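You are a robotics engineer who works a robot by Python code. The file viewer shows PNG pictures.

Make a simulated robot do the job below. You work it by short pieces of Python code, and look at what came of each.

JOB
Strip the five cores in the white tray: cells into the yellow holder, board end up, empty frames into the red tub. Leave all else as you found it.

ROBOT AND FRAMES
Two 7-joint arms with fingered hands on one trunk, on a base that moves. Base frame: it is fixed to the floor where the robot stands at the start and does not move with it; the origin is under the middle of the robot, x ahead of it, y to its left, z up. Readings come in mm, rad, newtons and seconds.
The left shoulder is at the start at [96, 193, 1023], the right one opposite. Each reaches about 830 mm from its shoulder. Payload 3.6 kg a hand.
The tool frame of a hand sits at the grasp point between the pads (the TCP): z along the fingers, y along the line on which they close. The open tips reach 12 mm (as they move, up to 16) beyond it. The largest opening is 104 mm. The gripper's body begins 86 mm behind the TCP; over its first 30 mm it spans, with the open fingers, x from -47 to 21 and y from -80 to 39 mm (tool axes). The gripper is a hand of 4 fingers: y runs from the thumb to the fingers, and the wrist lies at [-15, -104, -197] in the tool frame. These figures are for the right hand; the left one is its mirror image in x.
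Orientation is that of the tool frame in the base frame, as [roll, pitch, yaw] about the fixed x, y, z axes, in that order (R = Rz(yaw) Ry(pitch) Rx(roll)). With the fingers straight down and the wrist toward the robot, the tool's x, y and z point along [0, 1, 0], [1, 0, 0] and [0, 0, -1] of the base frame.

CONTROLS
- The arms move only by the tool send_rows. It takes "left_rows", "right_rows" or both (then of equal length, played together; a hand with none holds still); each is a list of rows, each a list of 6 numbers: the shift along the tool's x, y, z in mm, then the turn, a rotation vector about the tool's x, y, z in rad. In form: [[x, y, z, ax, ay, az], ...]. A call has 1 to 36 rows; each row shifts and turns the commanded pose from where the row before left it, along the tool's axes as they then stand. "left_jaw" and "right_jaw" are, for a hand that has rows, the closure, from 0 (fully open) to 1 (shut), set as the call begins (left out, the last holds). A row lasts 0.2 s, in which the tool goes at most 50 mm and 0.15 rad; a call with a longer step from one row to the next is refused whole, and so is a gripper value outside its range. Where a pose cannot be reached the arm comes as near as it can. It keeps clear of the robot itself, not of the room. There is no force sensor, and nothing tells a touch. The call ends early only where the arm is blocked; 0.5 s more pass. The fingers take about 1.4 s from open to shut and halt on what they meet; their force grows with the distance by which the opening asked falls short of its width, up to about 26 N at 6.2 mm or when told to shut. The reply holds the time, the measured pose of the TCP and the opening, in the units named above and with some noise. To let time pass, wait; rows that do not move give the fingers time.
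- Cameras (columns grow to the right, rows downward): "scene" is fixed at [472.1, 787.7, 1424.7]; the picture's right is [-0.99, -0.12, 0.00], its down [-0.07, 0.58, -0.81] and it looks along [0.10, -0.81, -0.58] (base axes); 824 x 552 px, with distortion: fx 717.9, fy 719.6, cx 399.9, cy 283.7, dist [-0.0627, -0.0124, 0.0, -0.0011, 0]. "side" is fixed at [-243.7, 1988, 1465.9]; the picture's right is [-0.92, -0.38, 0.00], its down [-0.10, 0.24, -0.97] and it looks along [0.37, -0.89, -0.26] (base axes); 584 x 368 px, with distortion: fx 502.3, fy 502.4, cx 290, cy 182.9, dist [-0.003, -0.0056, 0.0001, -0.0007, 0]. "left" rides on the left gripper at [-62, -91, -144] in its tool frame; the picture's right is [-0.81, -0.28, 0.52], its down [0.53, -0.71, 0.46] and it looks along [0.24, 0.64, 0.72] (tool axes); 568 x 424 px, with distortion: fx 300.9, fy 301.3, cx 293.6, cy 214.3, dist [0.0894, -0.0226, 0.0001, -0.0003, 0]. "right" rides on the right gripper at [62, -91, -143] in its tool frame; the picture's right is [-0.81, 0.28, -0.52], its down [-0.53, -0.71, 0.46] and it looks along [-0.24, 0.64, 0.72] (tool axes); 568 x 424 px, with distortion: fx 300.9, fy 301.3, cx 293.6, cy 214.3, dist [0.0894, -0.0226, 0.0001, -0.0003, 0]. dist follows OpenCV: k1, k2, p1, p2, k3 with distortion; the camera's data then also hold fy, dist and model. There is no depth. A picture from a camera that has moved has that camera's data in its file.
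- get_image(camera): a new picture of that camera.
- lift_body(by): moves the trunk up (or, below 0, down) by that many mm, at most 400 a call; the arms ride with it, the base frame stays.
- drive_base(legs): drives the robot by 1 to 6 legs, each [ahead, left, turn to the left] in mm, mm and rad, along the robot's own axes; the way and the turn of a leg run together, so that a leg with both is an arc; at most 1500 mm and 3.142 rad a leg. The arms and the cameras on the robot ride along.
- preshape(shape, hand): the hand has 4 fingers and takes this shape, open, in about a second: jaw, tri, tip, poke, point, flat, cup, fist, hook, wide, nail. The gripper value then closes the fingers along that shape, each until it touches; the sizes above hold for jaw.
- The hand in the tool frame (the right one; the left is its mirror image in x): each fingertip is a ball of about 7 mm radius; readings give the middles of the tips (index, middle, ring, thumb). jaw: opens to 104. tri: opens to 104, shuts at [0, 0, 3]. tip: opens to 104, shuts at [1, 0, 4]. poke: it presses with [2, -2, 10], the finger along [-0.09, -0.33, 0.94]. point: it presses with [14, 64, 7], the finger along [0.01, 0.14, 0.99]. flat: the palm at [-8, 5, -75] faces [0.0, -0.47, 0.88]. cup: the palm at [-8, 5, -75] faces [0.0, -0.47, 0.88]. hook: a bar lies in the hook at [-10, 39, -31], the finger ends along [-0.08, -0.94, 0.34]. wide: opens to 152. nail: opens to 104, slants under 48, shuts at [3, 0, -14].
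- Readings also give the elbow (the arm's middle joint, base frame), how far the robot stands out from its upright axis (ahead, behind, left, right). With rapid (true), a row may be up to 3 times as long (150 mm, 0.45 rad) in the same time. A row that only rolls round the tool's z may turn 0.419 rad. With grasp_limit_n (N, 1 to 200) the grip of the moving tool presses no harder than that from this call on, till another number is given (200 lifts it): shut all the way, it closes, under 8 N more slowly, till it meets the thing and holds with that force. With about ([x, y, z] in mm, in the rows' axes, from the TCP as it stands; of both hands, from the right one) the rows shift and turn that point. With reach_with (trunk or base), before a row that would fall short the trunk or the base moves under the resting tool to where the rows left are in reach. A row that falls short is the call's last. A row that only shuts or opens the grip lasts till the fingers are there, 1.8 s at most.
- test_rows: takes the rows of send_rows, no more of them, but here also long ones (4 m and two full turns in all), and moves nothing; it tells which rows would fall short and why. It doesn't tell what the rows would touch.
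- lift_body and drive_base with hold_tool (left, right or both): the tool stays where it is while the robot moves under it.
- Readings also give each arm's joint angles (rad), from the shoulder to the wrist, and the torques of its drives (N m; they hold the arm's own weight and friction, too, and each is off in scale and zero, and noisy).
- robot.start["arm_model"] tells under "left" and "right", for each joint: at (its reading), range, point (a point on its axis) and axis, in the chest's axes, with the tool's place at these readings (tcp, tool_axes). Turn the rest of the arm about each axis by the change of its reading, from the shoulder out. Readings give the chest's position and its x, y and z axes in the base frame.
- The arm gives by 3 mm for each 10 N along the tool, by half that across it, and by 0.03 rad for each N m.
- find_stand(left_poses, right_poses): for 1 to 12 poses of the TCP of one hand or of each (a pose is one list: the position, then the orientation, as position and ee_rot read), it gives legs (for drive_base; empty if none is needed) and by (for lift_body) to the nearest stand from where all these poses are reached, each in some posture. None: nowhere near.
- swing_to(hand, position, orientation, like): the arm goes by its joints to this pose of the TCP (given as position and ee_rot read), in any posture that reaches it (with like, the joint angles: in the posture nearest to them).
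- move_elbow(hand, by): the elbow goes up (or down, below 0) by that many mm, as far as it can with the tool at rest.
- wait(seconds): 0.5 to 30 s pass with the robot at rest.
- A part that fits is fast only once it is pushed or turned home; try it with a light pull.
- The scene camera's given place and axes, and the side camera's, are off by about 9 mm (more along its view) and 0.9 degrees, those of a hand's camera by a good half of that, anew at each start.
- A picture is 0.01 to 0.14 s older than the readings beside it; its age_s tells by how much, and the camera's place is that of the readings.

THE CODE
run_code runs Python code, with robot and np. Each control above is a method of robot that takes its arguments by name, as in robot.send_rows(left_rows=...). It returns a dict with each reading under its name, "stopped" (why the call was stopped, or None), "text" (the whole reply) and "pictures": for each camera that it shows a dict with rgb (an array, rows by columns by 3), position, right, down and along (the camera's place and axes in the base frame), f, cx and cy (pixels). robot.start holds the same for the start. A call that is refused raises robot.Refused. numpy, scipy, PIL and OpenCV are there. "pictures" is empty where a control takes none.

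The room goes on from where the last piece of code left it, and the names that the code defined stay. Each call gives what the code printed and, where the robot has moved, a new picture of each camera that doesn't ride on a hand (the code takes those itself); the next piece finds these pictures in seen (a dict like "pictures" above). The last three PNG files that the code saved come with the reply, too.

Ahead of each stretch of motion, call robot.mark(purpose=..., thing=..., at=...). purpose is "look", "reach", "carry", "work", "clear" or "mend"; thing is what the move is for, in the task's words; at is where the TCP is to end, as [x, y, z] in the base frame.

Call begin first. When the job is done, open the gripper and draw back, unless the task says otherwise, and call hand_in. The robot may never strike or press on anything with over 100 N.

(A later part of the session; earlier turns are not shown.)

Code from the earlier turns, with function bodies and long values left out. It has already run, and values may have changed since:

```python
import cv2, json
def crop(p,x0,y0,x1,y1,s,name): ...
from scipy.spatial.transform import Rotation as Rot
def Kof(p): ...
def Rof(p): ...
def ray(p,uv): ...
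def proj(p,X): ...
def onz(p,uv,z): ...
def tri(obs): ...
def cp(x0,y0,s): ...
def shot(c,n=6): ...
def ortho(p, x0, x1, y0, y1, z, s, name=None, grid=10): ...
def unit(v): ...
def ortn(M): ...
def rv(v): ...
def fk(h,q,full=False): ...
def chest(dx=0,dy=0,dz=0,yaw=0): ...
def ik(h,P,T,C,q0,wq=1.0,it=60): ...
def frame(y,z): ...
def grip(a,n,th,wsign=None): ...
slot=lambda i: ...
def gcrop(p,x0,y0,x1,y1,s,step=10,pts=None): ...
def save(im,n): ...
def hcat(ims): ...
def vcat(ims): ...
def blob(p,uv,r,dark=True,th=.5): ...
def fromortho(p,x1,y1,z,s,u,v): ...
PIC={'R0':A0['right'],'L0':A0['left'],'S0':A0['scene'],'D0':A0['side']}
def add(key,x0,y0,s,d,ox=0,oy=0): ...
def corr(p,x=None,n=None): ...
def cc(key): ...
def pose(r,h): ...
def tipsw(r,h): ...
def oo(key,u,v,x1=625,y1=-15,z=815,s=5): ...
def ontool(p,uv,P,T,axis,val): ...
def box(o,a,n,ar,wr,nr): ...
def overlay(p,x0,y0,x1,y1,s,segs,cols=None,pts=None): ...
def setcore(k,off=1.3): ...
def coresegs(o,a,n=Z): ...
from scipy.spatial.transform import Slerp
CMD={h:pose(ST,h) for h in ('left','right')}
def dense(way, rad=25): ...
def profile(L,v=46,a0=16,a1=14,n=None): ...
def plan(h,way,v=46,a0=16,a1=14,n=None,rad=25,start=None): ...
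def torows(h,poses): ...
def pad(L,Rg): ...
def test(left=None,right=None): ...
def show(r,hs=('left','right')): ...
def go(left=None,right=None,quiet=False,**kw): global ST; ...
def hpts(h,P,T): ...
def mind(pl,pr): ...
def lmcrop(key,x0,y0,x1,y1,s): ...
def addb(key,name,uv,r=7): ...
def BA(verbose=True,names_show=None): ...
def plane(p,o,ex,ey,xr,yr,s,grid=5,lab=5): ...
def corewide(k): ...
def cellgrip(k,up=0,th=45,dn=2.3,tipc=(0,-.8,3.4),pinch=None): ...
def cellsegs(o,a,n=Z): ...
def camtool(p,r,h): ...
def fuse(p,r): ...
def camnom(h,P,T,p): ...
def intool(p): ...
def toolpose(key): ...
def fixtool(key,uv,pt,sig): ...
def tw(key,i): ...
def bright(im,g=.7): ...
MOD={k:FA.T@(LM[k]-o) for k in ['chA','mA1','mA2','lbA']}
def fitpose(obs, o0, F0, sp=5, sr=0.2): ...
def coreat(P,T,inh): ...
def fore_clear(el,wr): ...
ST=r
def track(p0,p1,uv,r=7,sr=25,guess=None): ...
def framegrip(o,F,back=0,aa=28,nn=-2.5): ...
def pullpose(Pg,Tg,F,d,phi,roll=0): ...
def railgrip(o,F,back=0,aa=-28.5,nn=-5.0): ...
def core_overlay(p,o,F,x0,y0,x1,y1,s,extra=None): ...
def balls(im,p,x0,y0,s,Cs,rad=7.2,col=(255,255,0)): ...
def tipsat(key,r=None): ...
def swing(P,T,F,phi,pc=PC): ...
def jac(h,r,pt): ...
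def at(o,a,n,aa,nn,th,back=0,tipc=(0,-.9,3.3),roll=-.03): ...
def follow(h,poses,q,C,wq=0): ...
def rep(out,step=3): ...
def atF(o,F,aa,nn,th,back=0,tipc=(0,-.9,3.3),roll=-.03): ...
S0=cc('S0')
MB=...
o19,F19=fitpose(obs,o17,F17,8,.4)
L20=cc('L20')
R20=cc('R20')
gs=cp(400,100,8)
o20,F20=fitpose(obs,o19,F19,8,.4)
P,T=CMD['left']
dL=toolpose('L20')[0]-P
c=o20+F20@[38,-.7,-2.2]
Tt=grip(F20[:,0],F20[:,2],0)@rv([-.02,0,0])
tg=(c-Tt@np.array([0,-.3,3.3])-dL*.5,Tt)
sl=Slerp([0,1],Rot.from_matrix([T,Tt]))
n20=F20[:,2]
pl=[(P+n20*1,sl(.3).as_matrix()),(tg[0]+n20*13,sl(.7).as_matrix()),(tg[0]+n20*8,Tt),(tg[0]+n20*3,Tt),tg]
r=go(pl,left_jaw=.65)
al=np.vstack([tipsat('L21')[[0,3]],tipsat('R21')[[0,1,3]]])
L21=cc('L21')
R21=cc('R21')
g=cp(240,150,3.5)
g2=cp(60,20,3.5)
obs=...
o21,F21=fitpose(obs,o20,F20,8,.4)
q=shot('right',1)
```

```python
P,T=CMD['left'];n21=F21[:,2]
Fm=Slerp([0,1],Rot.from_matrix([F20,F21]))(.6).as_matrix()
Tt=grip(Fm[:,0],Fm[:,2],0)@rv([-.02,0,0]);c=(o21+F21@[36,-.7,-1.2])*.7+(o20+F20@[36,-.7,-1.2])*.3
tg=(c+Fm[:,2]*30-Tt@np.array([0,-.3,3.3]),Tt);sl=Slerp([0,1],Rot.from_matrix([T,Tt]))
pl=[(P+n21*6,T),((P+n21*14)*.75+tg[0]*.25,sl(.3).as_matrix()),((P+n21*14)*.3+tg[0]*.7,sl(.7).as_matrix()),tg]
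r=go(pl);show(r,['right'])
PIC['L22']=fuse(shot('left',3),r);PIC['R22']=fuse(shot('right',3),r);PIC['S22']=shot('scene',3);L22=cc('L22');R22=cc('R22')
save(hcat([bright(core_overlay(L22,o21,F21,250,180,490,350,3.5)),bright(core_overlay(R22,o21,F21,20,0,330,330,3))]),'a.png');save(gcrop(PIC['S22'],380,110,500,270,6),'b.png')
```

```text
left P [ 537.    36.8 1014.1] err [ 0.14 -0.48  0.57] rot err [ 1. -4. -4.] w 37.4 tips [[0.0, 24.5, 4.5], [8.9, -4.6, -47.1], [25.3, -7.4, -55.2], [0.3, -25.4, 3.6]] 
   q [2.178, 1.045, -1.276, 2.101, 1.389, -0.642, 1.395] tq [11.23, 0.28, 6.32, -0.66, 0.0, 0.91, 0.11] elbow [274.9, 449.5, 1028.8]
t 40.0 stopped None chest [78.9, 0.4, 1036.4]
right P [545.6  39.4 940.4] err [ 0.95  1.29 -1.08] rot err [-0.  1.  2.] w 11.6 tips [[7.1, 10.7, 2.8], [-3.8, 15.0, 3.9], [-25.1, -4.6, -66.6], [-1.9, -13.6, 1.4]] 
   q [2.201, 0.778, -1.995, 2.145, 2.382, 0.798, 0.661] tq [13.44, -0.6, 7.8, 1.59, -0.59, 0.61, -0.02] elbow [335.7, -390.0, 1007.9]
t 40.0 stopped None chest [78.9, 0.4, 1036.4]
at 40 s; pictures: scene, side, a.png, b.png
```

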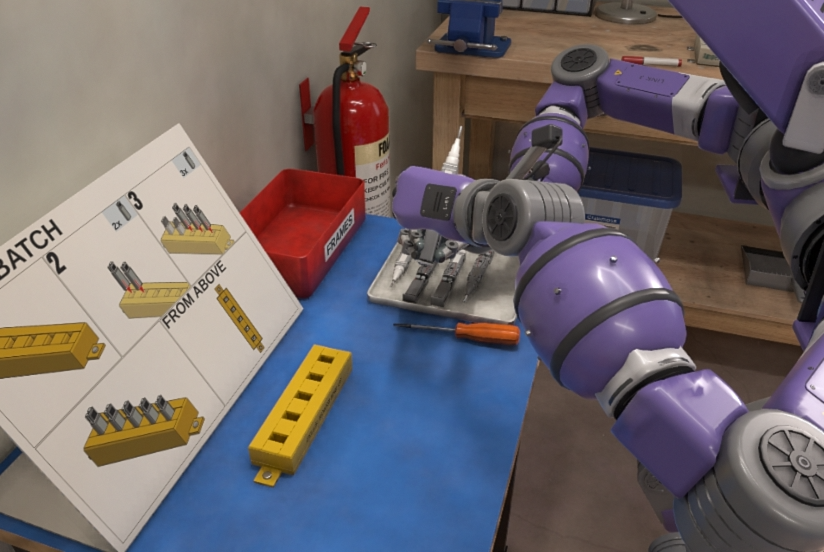

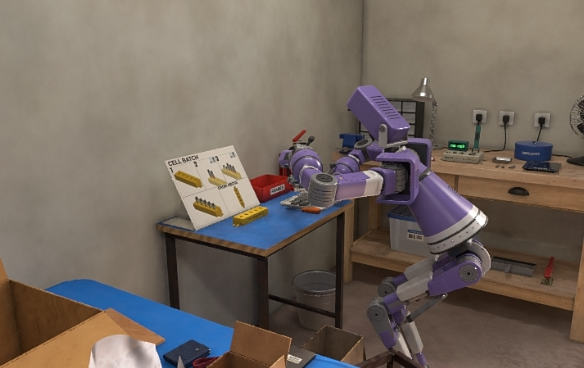

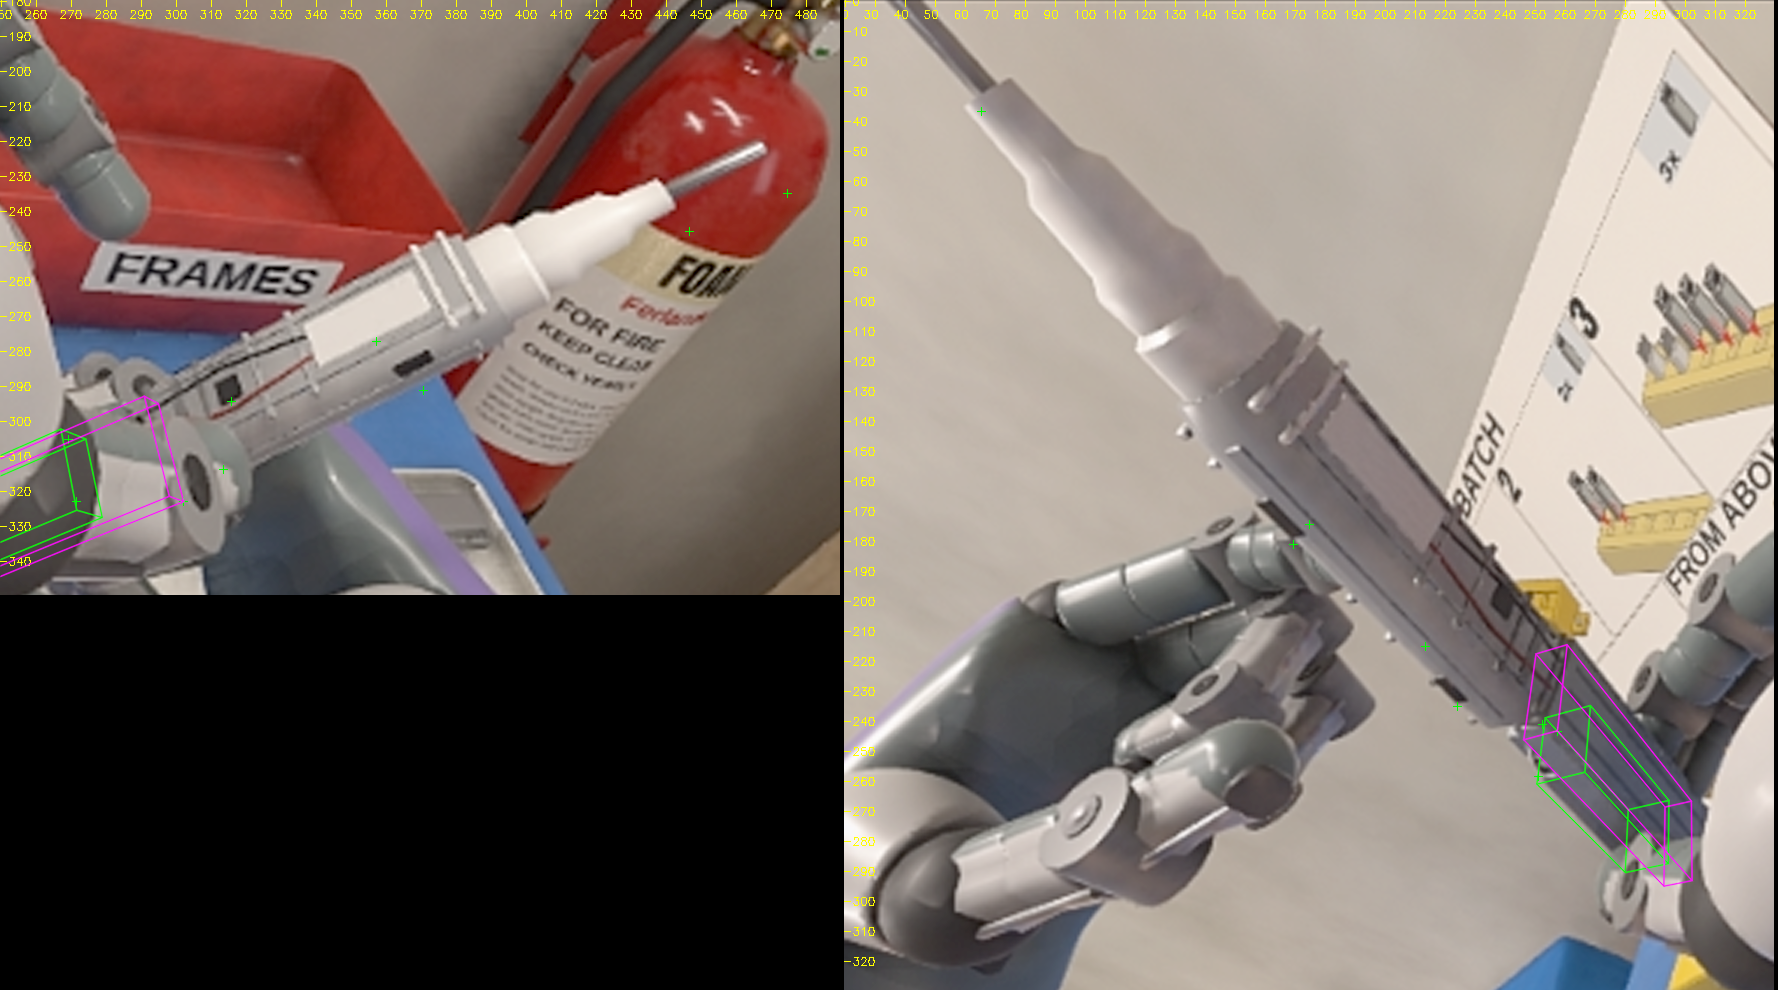

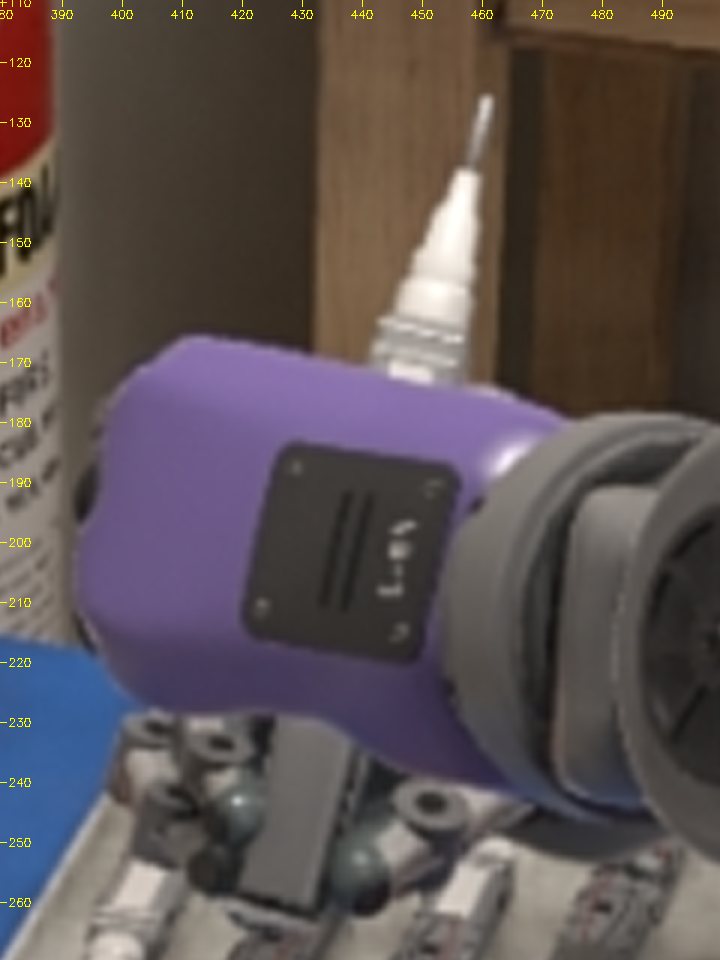

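```python
g=cp(250,180,3.5);g2=cp(20,0,3);gs=cp(380,110,6)
obs=[(L22,MOD['mA2'],g(413,366)),(L22,MOD['lbA'],g(367,325)),(L22,MOD['chA'],g(229,389)),(L22,MOD['nose'],g(665,192)),(L22,MOD['tip'],g(764,148)),(R22,MOD['nose'],g2(993-844,95)),(R22,MOD['mA2'],g2(1281-844,520)),(R22,MOD['mA1'],g2(1449-844,692)),(R22,MB['chip'],g2(1503-844,602)),(R22,MB['lb'],g2(1385-844,470)),(S0,MOD['nose'],gs(467,170)),(S0,MOD['tip'],gs(486,97))]
o22,F22=fitpose(obs,o21,F21,8,.4);print(o22,F22,np.degrees(Rot.from_matrix(F21.T@F22).as_rotvec()))
print('right tips in core frame',(tipsat('R22')-o22)@F22);print('left',(tipsat('L22')-o22)@F22)
P,T=CMD['left'];dL=toolpose('L22')[0]-P;print(dL)
c=o22+F22@[34,-.7,-2.5];Tt=grip(F22[:,0],F22[:,2],0)@rv([-.02,0,0]);tg=(c-Tt@np.array([0,-.4,3.5])-dL*.5,Tt);n22=F22[:,2]
sl=Slerp([0,1],Rot.from_matrix([T,Tt]))
pl=[((tg[0]+n22*22)*.6+P*.4,sl(.6).as_matrix()),(tg[0]+n22*20,Tt),(tg[0]+n22*12,Tt),(tg[0]+n22*4,Tt),tg]
r=go(pl)
PIC['L23']=fuse(shot('left',3),r);PIC['R23']=fuse(shot('right',3),r);show(r,['right'])
for m in (MOD['mA2'],MB['chip'],MOD['nose']):
    uv=proj(cc('R22'),o22+F22@m)[0];u2,mx=track(PIC['R22'],PIC['R23'],uv,6,15);print(u2-uv,mx)
al=np.vstack([tipsat('L23')[[0,3]],tipsat('R23')[[0,1,3]]]);L23=cc('L23');R23=cc('R23')
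print('left',(tipsat('L23')-o22)@F22)
save(hcat([balls(bright(core_overlay(L23,o22,F22,240,150,490,350,3.5)),L23,240,150,3.5,al),balls(bright(core_overlay(R23,o22,F22,50,10,330,330,3.5)),R23,50,10,3.5,al)]),'a.png')
```

```text
res px [ 1.3 -0.6  0.3 -2.  -0.4 -0.2  1.2 -0.8 -0.7 -0.8 -0.7 -0.9  1.5  1.   0.6  1.  -0.8 -0.6  0.9  2.   0.5  1.   0.4  1.4] sd [0.19 0.26 0.2 ] [0.19 0.72 0.87]
[540.56  29.57 966.55] [[-0.18  0.98 -0.08]
 [-0.6  -0.04  0.8 ]
 [ 0.78  0.2   0.59]] [-0.72 -1.28  3.35]
right tips in core frame [[-23.36  11.11  -4.39]
 [-33.39  13.57 -10.05]
 [-12.16 -20.35 -74.9 ]
 [-28.65 -14.29  -4.66]]
left [[ 32.29  30.16  28.45]
 [ 21.39   4.57  81.5 ]
 [  4.65   1.84  88.91]
 [ 33.33 -19.53  32.99]]
[0.74 0.37 0.34]
left P [534.6  10.4 995.6] err [1.09 0.45 2.12] rot err [ 3. -2. -0.] w 37.5 tips [[0.0, 24.5, 4.5], [8.9, -4.6, -47.1], [25.3, -7.4, -55.2], [0.3, -25.4, 3.6]] 
   q [2.14, 0.981, -1.3, 2.21, 0.974, -0.707, 1.712] tq [10.69, 0.1, 6.11, -0.29, -0.28, 0.66, 0.17] elbow [290.7, 436.4, 1020.9]
t 41.5 stopped None chest [78.8, 0.5, 1036.4]
right P [545.5  39.3 940.4] err [ 0.85  1.19 -1.08] rot err [2. 2. 1.] w 12.0 tips [[7.7, 13.0, 3.8], [-6.1, 11.7, 3.1], [-25.1, -4.6, -66.6], [4.1, -15.0, 2.5]] 
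   q [2.201, 0.778, -1.993, 2.145, 2.382, 0.799, 0.663] tq [13.21, -0.34, 8.24, 1.76, -0.76, 0.55, -0.02] elbow [335.7, -390.0, 1007.9]
t 41.5 stopped None chest [78.8, 0.5, 1036.4]
[ 2.5  12.75] 0.36853140592575073
[-6.25  6.  ] 0.5586575269699097
[-11.   7.] 0.3252921998500824
left [[ 34.98  25.    -1.74]
 [ 26.2   -5.16  49.27]
 [  9.82  -8.11  57.36]
 [ 34.6  -24.91  -1.89]]
at 41 s; pictures: scene, side, a.png
```

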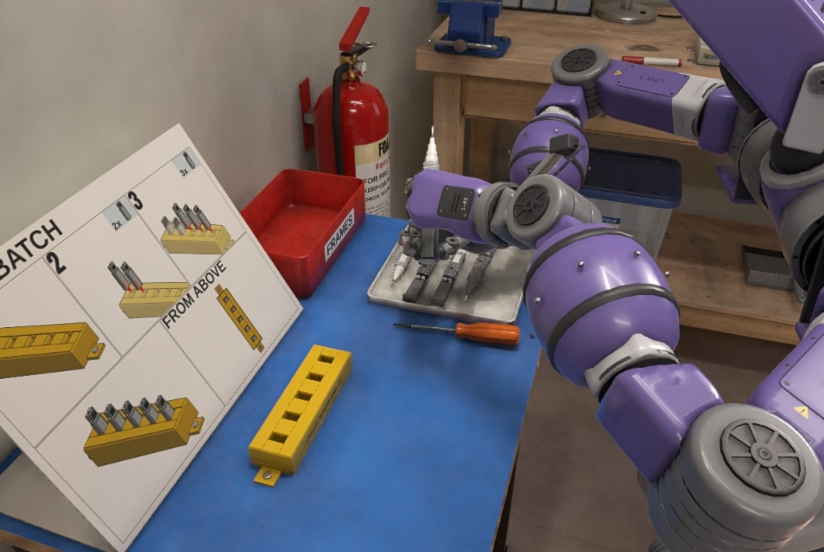

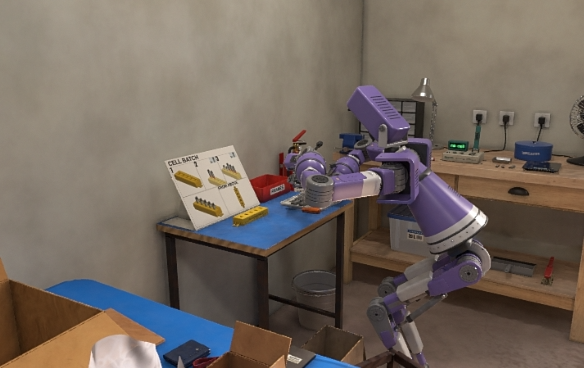

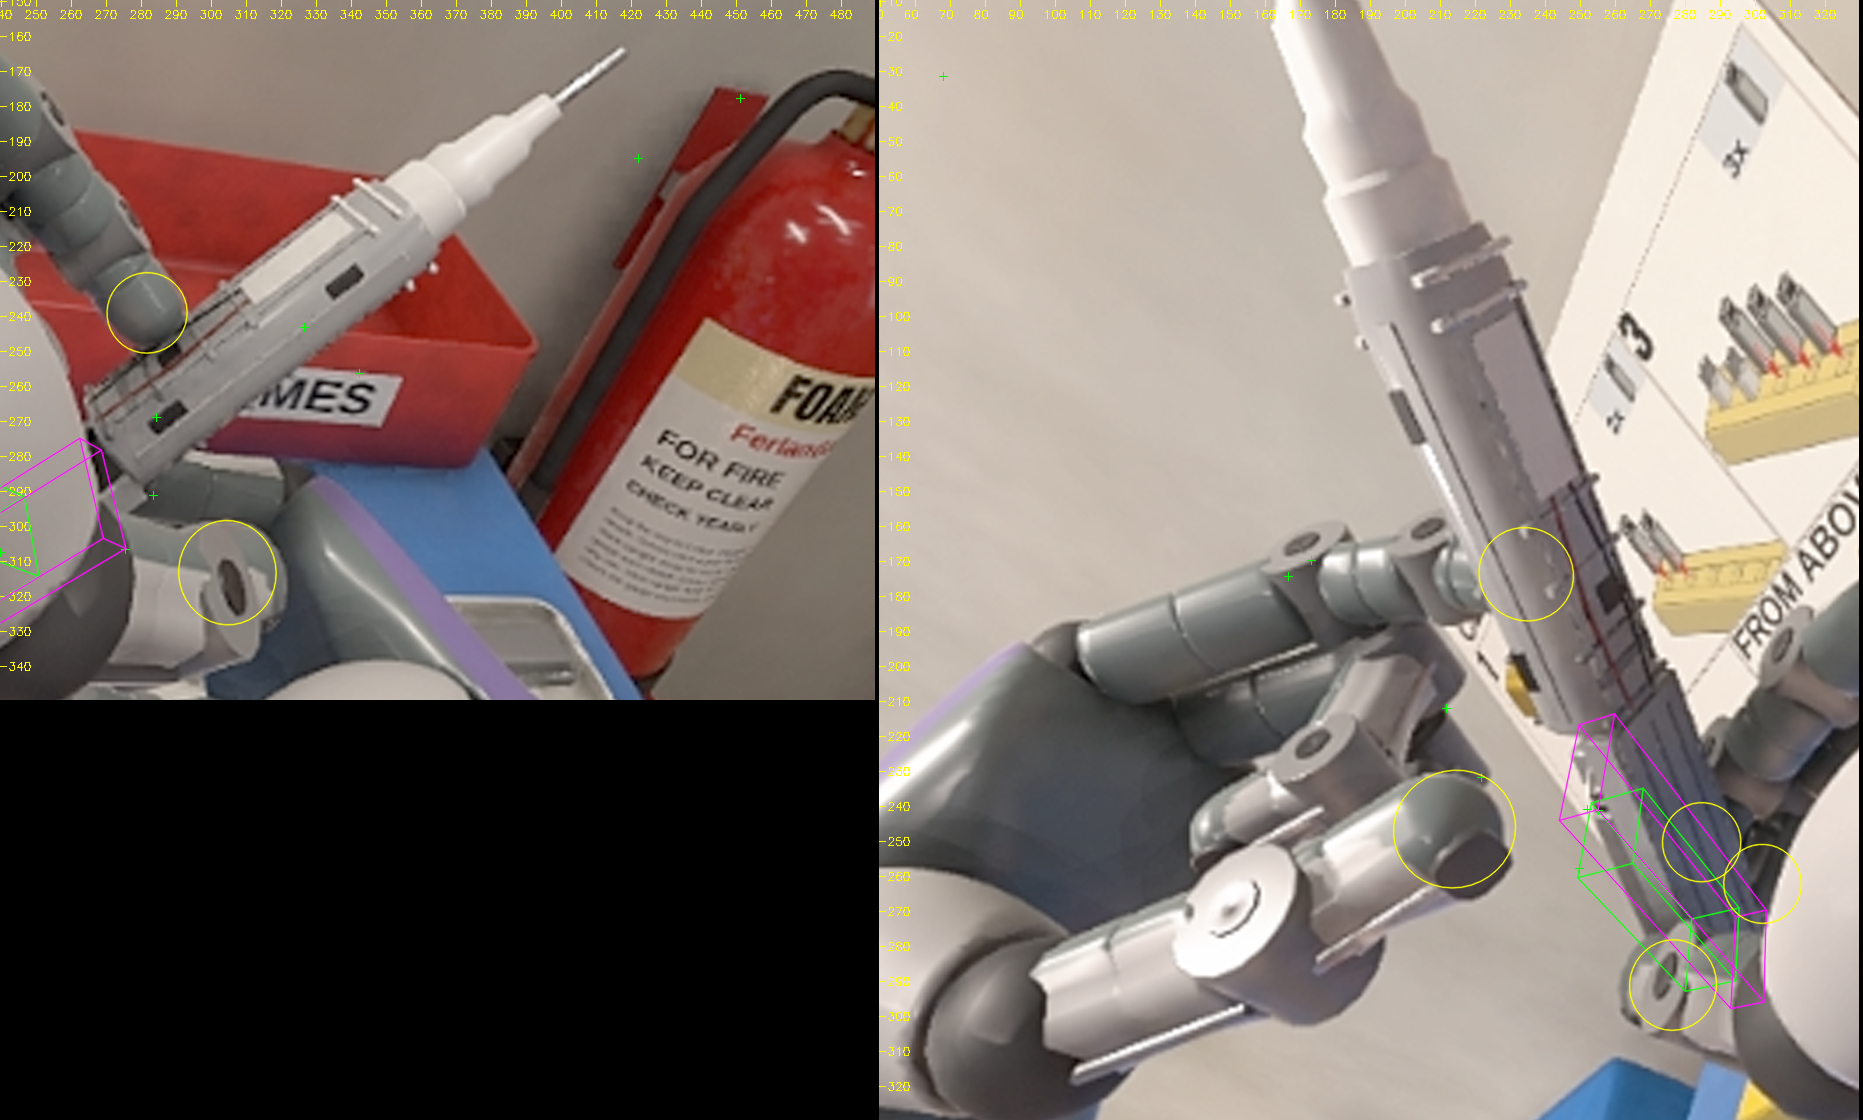

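```python
for k,c in [('L24','left'),('R24','right'),('S24','scene')]:
    PIC[k]=shot(c,4)
r=robot.get_image(camera='left');print(r['clock'])
save(hcat([cv2.resize(PIC['L24']['rgb'],None,fx=1.6,fy=1.6,interpolation=cv2.INTER_CUBIC),cv2.resize(PIC['R24']['rgb'],None,fx=1.6,fy=1.6,interpolation=cv2.INTER_CUBIC)]),'a.png')
save(cv2.resize(PIC['S24']['rgb'],None,fx=1.8,fy=1.8,interpolation=cv2.INTER_CUBIC),'b.png')
```

```text
Traceback (most recent call last):
  File "code58", line 3, in <module>
    r=robot.get_image(camera='left');print(r['clock'])
                                           ~^^^^^^^^^
KeyError: 'clock'
at 41 s; pictures: none, as the robot has not moved
```

```python
save(hcat([cv2.resize(PIC['L24']['rgb'],None,fx=1.6,fy=1.6,interpolation=cv2.INTER_CUBIC),cv2.resize(PIC['R24']['rgb'],None,fx=1.6,fy=1.6,interpolation=cv2.INTER_CUBIC)]),'a.png')
save(cv2.resize(PIC['S24']['rgb'],None,fx=1.8,fy=1.8,interpolation=cv2.INTER_CUBIC),'b.png')
```

```text
at 41 s; pictures: a.png, b.png
```

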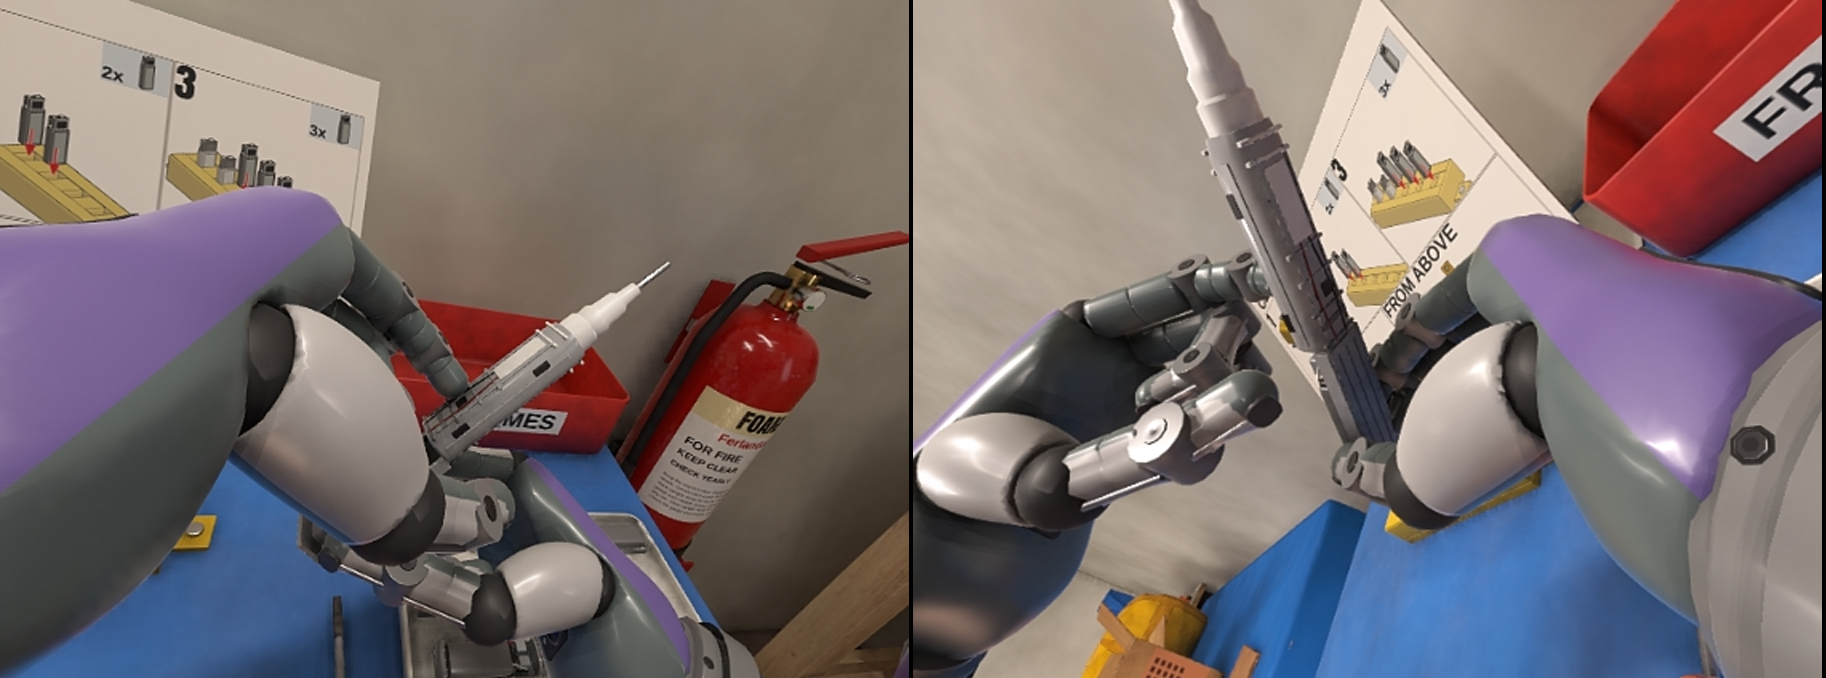

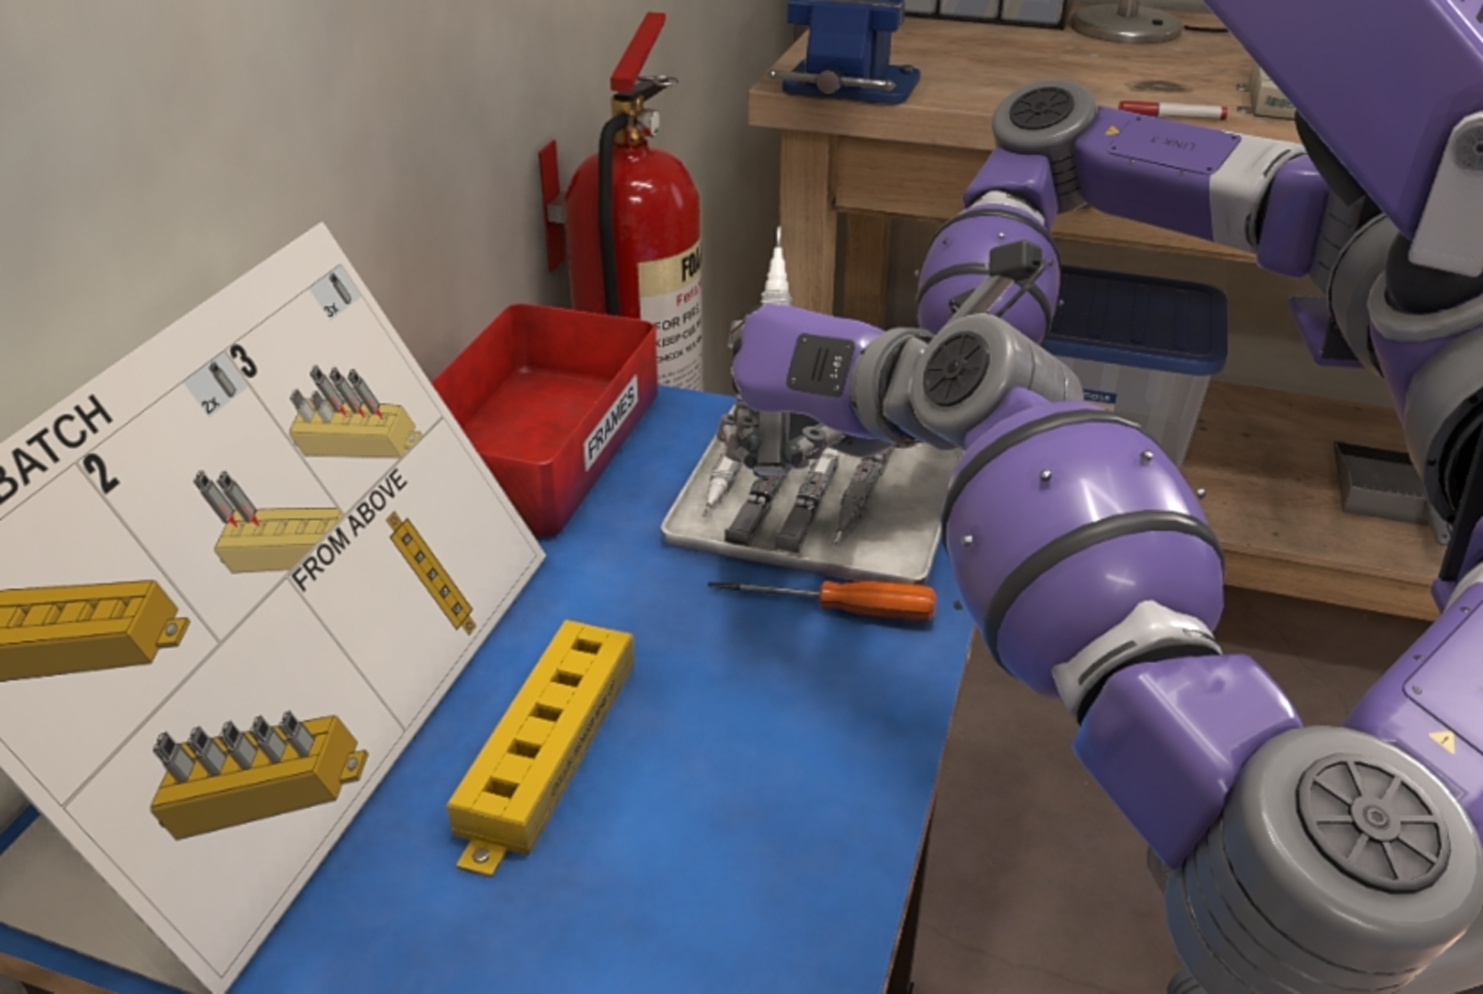

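```python
pl=cc('L24');pr=cc('R24')
save(gcrop(pl,240,140,440,340,5),'a.png')
save(gcrop(pr,140,0,340,320,4),'b.png')
print(o22,F22)
for k in ['o20','o21','o19']:
    if k in globals(): print(k,globals()[k])
```

```text
[540.56  29.57 966.55] [[-0.18  0.98 -0.08]
 [-0.6  -0.04  0.8 ]
 [ 0.78  0.2   0.59]]
o20 [547.61  34.1  969.23]
o21 [540.77  29.83 966.05]
o19 [547.62  37.24 970.7 ]
at 41 s; pictures: a.png, b.png
```

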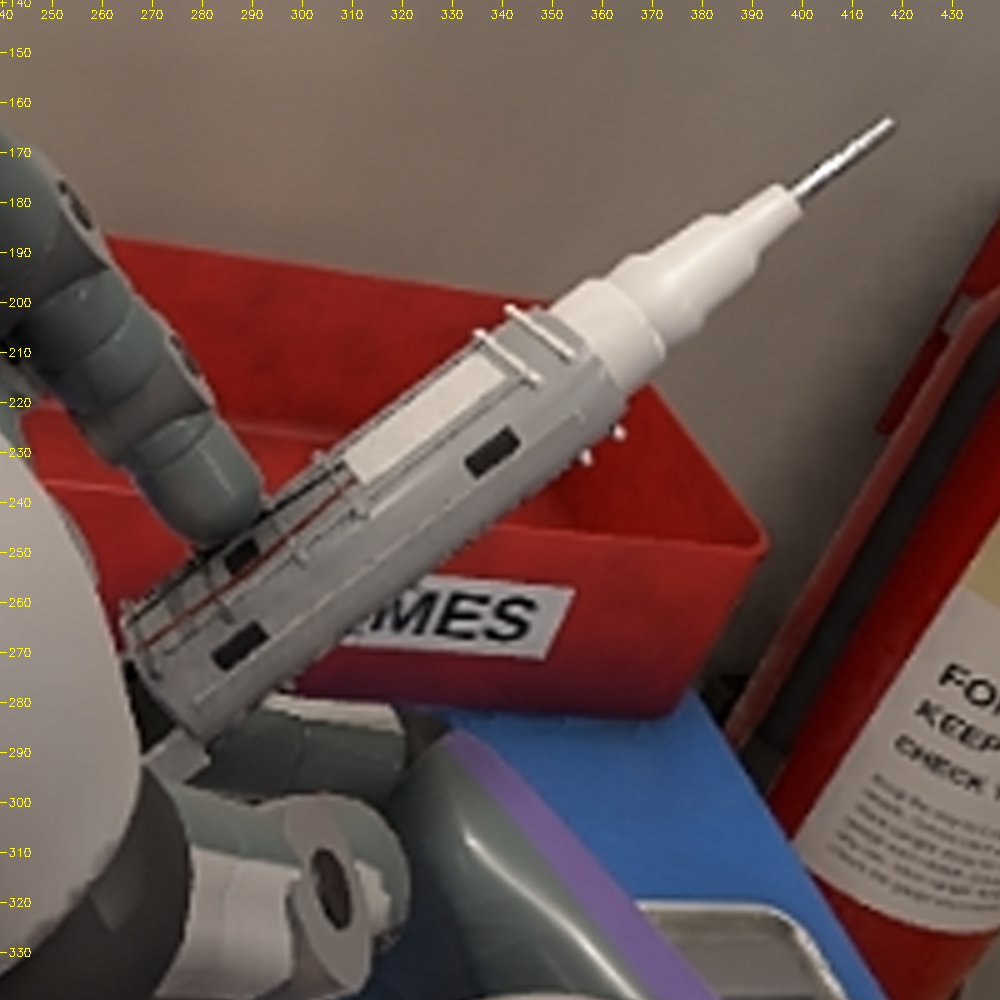

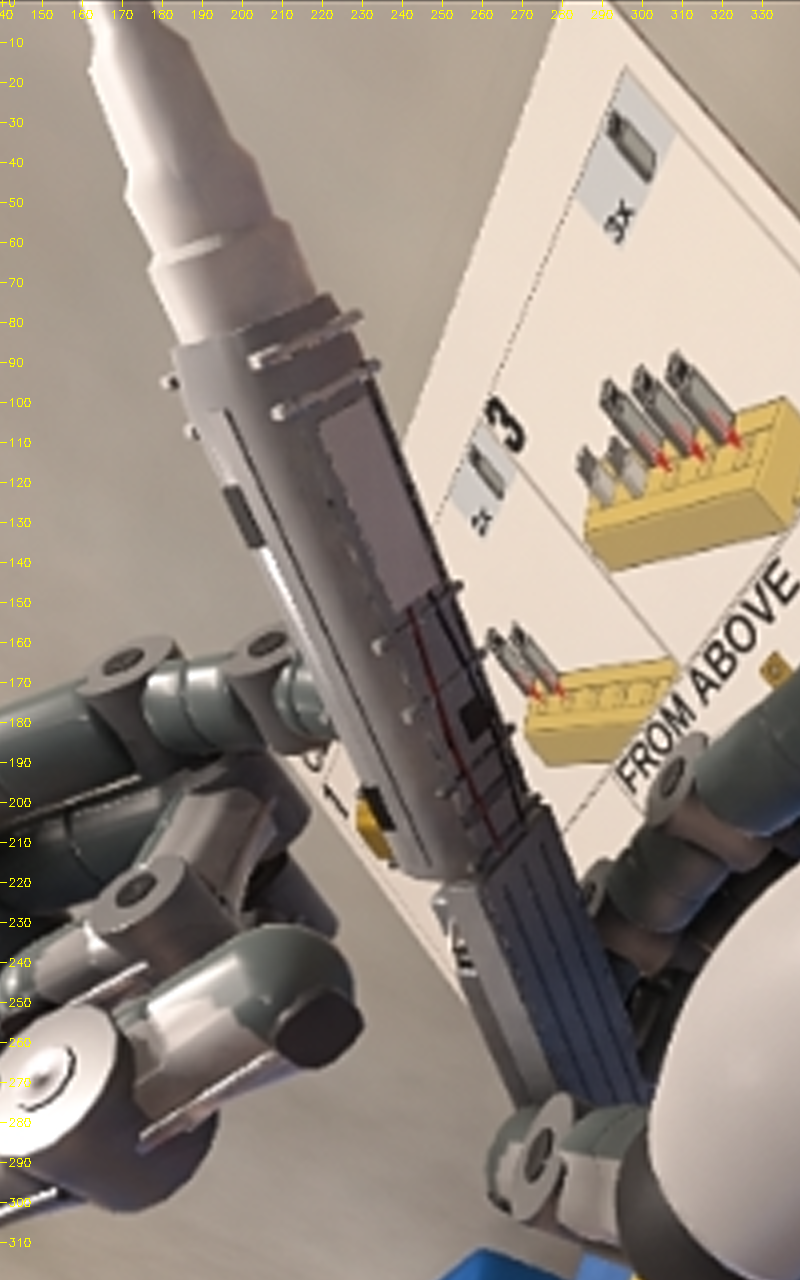

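```python
obs=[(pl,MOD['mA1'],(287.8,268.5)),(pl,MOD['mA2'],(338,229.5)),(pl,MOD['chA'],(288,250.8)),(pl,MOD['lbA'],(325.5,221.5)),(pl,MOD['nose'],(397.5,179)),(pl,MOD['tip'],(417.5,164)),
(pr,MOD['mA1'],(234,201)),(pr,MOD['mA2'],(200,128)),(pr,MB['chip'],(258,179)),(pr,MB['lb'],(235.5,127)),(pr,MB['rn'],(260,219)),(pr,MB['rf'],(277,201))]
obs=[(p,m,np.array(u)) for p,m,u in obs]
o24,F24=fitpose(obs,o22,F22,10,.4)
print(o24,F24)
for h,k in [('left','L24'),('right','R24')]:
    tp=tipsat(k,ST);print(h,(tp-o24)@F24)
    P,T=toolpose(k);print('T in core',F24.T@T)
```

```text
res px [ 0.1 -0.5  0.8 -0.2  0.1 -1.1 -0.9  0.8  0.4 -0.4  0.1 -0.3 -0.2  0.5  0.8  0.8  0.8 -0.8 -0.2 -1.  -0.2  2.  -0.3 -0.3] sd [0.19 0.16 0.14] [0.15 0.53 0.62]
[547.35  24.3  966.5 ] [[ 0.05  0.97  0.22]
 [-0.7  -0.12  0.71]
 [ 0.72 -0.19  0.67]]
left [[ 35.01   7.17  10.57]
 [ 12.74 -33.26  48.75]
 [ -4.85 -34.18  54.42]
 [ 23.62 -38.73  -5.37]]
T in core [[-0.97  0.22  0.14]
 [ 0.25  0.92  0.31]
 [-0.06  0.34 -0.94]]
right [[-23.21  11.87   1.23]
 [-33.79  13.33  -7.63]
 [ -9.93  -1.75 -76.1 ]
 [-30.43 -14.87  -4.39]]
T in core [[ 0.78  0.19 -0.6 ]
 [-0.2   0.98  0.04]
 [ 0.59  0.09  0.8 ]]
at 41 s; pictures: none, as the robot has not moved
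```

```python
Fm=Slerp([0,1],Rot.from_matrix([F22,F24]))(.55).as_matrix();om=.45*o22+.55*o24
tg=atF(om,Fm,25,-2.5,-5)
print(tg[0],CMD['left'][0],np.degrees(Rot.from_matrix(tg[1]@CMD['left'][1].T).magnitude()))
mid=atF(om,Fm,26,-2.5,-5,5)
pl_=plan('left',[mid,tg],n=5)
for P,T in pl_:
    b=P+np.array([[0,30,4.5],[0,-31,3.6]])@T.T
    print(((b-o24)@F24).round(1).tolist(),((b-o22)@F22).round(1).tolist())
print(mind(pl_,None));test(pl_,[CMD['right']])
```

```text
[543.93  11.14 985.77] [533.51   9.95 993.48] 12.18032013436079
[[34.8, 13.5, 10.5], [22.1, -43.2, -7.9]] [[32.6, 30.4, -3.6], [33.7, -30.6, -2.8]]
[[32.7, 16.5, 10.0], [21.8, -41.3, -6.0]] [[29.8, 32.5, -4.7], [33.0, -28.3, -1.5]]
[[29.9, 20.3, 9.4], [21.3, -38.7, -3.5]] [[26.2, 35.2, -6.0], [32.0, -25.2, 0.1]]
[[27.9, 22.9, 7.6], [20.8, -36.7, -3.1]] [[23.5, 36.6, -8.2], [31.1, -23.4, 0.0]]
[[26.5, 24.7, 3.7], [20.1, -35.2, -5.9]] [[21.4, 36.7, -12.2], [29.9, -23.0, -3.0]]
[24. 22. 21. 18. 14.]
5 rows: every row is in reach
left fingertips at the last pose, as now bent (base frame): [[568.0, 6.0, 984.0], [543.0, 55.0, 1006.0], [541.0, 71.0, 998.0], [518.0, 10.0, 984.0]]
right fingertips at the last pose, as now bent (base frame): [[558.0, 40.0, 949.0], [557.0, 40.0, 935.0], [529.0, -22.0, 909.0], [531.0, 43.0, 945.0]]
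at 41 s; pictures: scene, side
```

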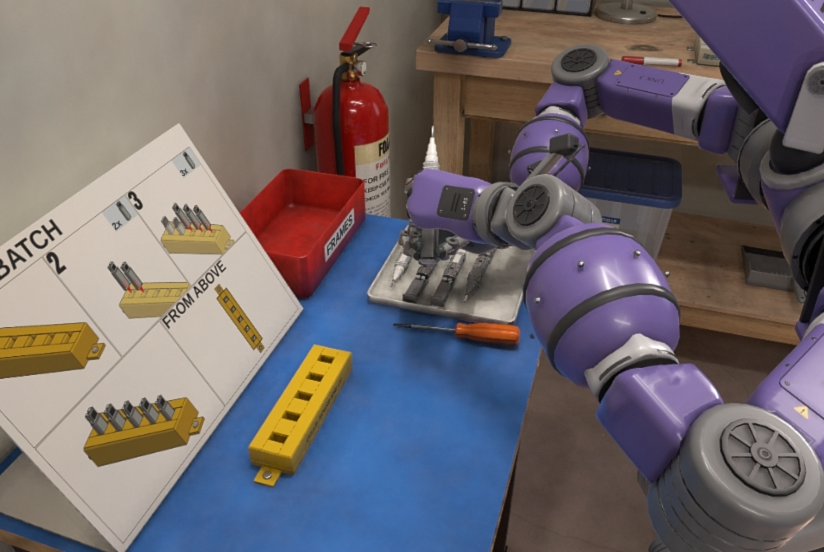

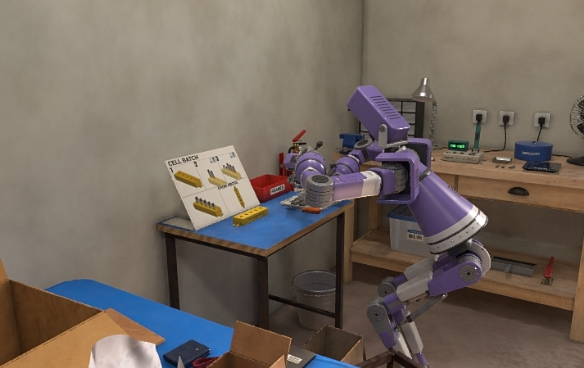

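```python
robot.mark(purpose='mend',thing='first core, unsteady in the right hand',at=[float(x) for x in tg[0].round(1)])
r=go(pl_,[CMD['right']],left_jaw=.53,grasp_limit_n=10)
for k,c in [('L25','left'),('R25','right')]:
    PIC[k]=shot(c,4);PIC[k]['rd']=r
pl=cc('L25');pr=cc('R25')
save(gcrop(pl,220,120,420,320,5),'a.png')
save(gcrop(pr,120,0,340,320,4),'b.png')
```

```text
left P [542.5  10.9 986.4] err [-1.43 -0.24  0.63] rot err [-2.  2. -3.] w 49.2 tips [[0.4, 31.5, 4.2], [8.9, -4.6, -47.1], [25.3, -7.4, -55.2], [-0.8, -32.3, 3.2]] 
   q [2.187, 0.939, -1.325, 2.053, 1.358, -0.724, 1.503] tq [12.22, -0.03, 7.04, -0.21, -0.19, 0.93, 0.07] elbow [300.1, 428.8, 1024.8]
right P [545.5  39.4 940.5] err [ 0.85  1.29 -0.98] rot err [-1. -0.  2.] w 14.7 tips [[9.3, 12.9, 3.8], [-9.0, 12.6, 2.4], [-25.1, -4.6, -66.6], [-0.1, -16.4, 3.1]] 
   q [2.203, 0.778, -1.995, 2.145, 2.384, 0.798, 0.66] tq [13.2, -0.14, 7.92, 1.45, -0.66, 0.49, 0.02] elbow [335.7, -390.0, 1007.9]
t 43.0 stopped None chest [78.9, 0.3, 1036.4]
at 43 s; pictures: scene, side, a.png, b.png
```

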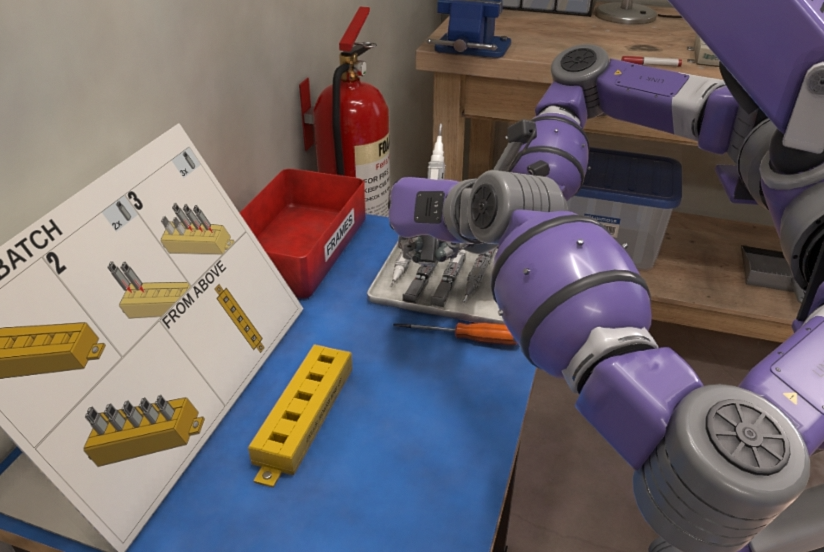

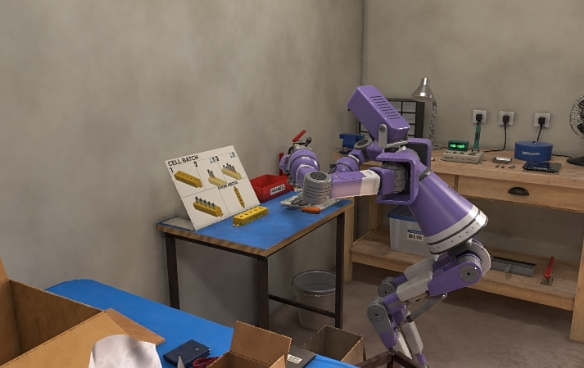

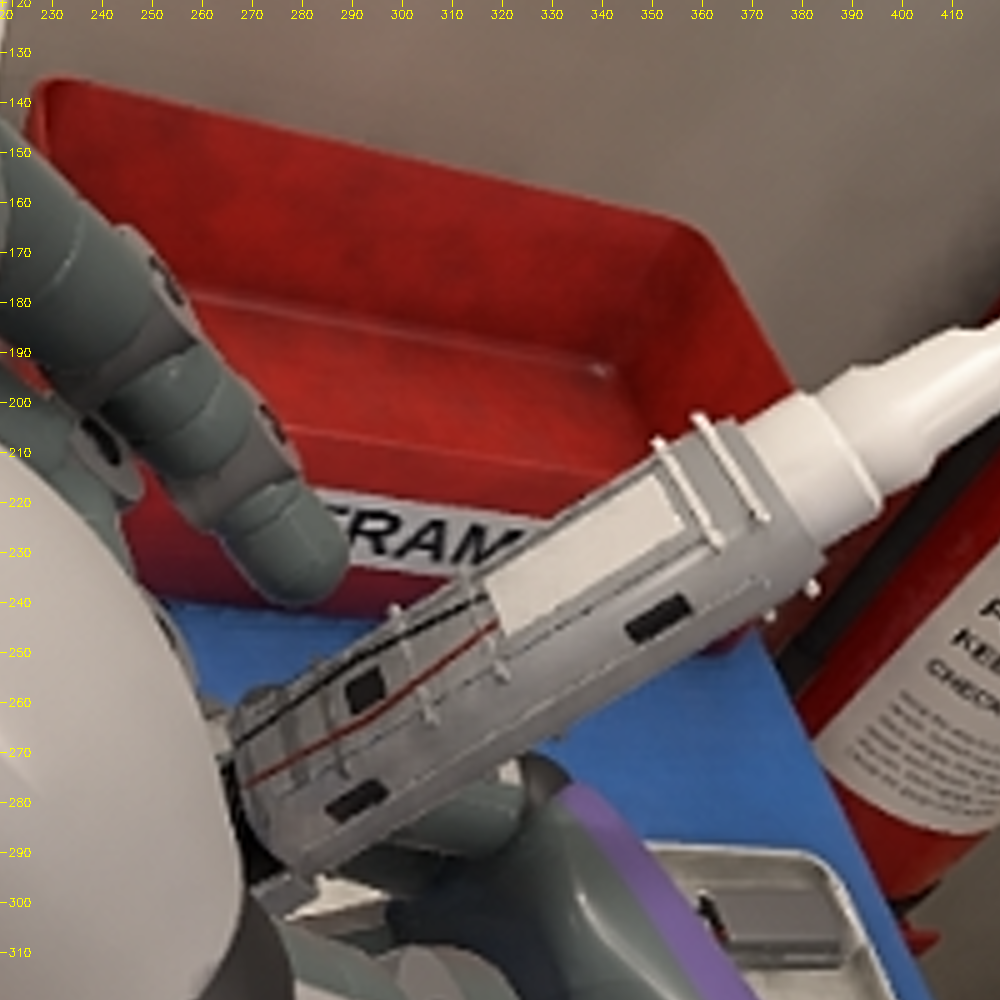

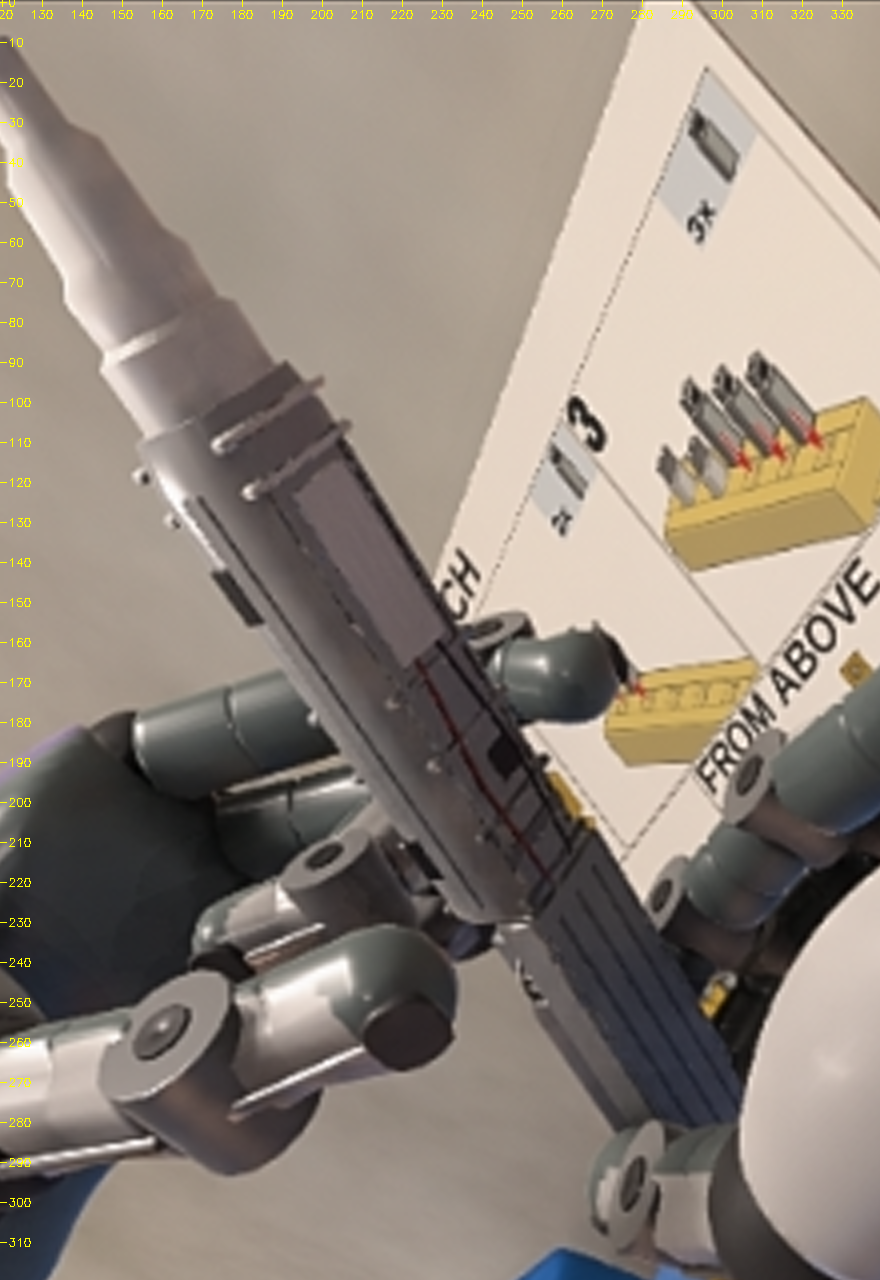

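```python
obs=[(pl,MOD['mA1'],(290.8,279.2)),(pl,MOD['mA2'],(351.3,243.2)),(pl,MOD['chA'],(292.5,257.7)),(pl,MOD['lbA'],(336.5,230.5)),
(pr,MOD['mA1'],(225,215.5)),(pr,MOD['mA2'],(179,149)),(pr,MB['chip'],(245.5,188.5)),(pr,MB['lb'],(212.5,141)),(pr,MB['rn'],(252.5,229)),(pr,MB['rf'],(268,208))]
obs=[(p,m,np.array(u)) for p,m,u in obs]
o25,F25=fitpose(obs,om,Fm,10,.4)
print(o25,F25)
def rel(o,F,keys,r=None):
    for k in keys:
        h=PIC[k]['cam'];tp=tipsat(k,r);print(h,((tp-o)@F).round(1).tolist())
        P,T=toolpose(k);print('  T in core',(F.T@T).round(2).tolist(),'P',P.round(1),'cmd',CMD[h][0].round(1))
rel(o25,F25,['L25','R25'])
save(hcat([core_overlay(pl,o25,F25,240,140,460,340,4),core_overlay(pr,o25,F25,120,60,340,320,4)]),'a.png')
```

```text
res px [ 1.3 -0.7  1.9 -1.4  0.4 -1.7  0.4 -1.8  0.1  1.1 -0.1  1.7  0.2  0.4  0.5  0.7  2.2  2.  -0.9 -0.3] sd [0.22 0.2  0.15] [0.25 0.5  0.69]
[543.43  28.09 966.06] [[-0.02  1.    0.08]
 [-0.6  -0.08  0.79]
 [ 0.8  -0.04  0.6 ]]
left [[26.7, 30.8, -5.1], [16.1, -6.4, 44.9], [-0.5, -9.1, 52.6], [26.3, -33.0, -5.9]]
  T in core [[-1.0, 0.02, 0.02], [0.03, 1.0, 0.03], [-0.02, 0.03, -1.0]] P [542.   10.9 985.9] cmd [543.9  11.1 985.8]
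right [[-20.0, 14.0, 1.1], [-35.0, 14.5, -9.5], [-15.1, -8.9, -75.7], [-30.6, -14.7, -2.6]]
  T in core [[0.85, 0.1, -0.51], [-0.05, 0.99, 0.1], [0.52, -0.06, 0.85]] P [544.7  39.5 940.5] cmd [544.7  38.1 941.5]
at 43 s; pictures: a.png
```

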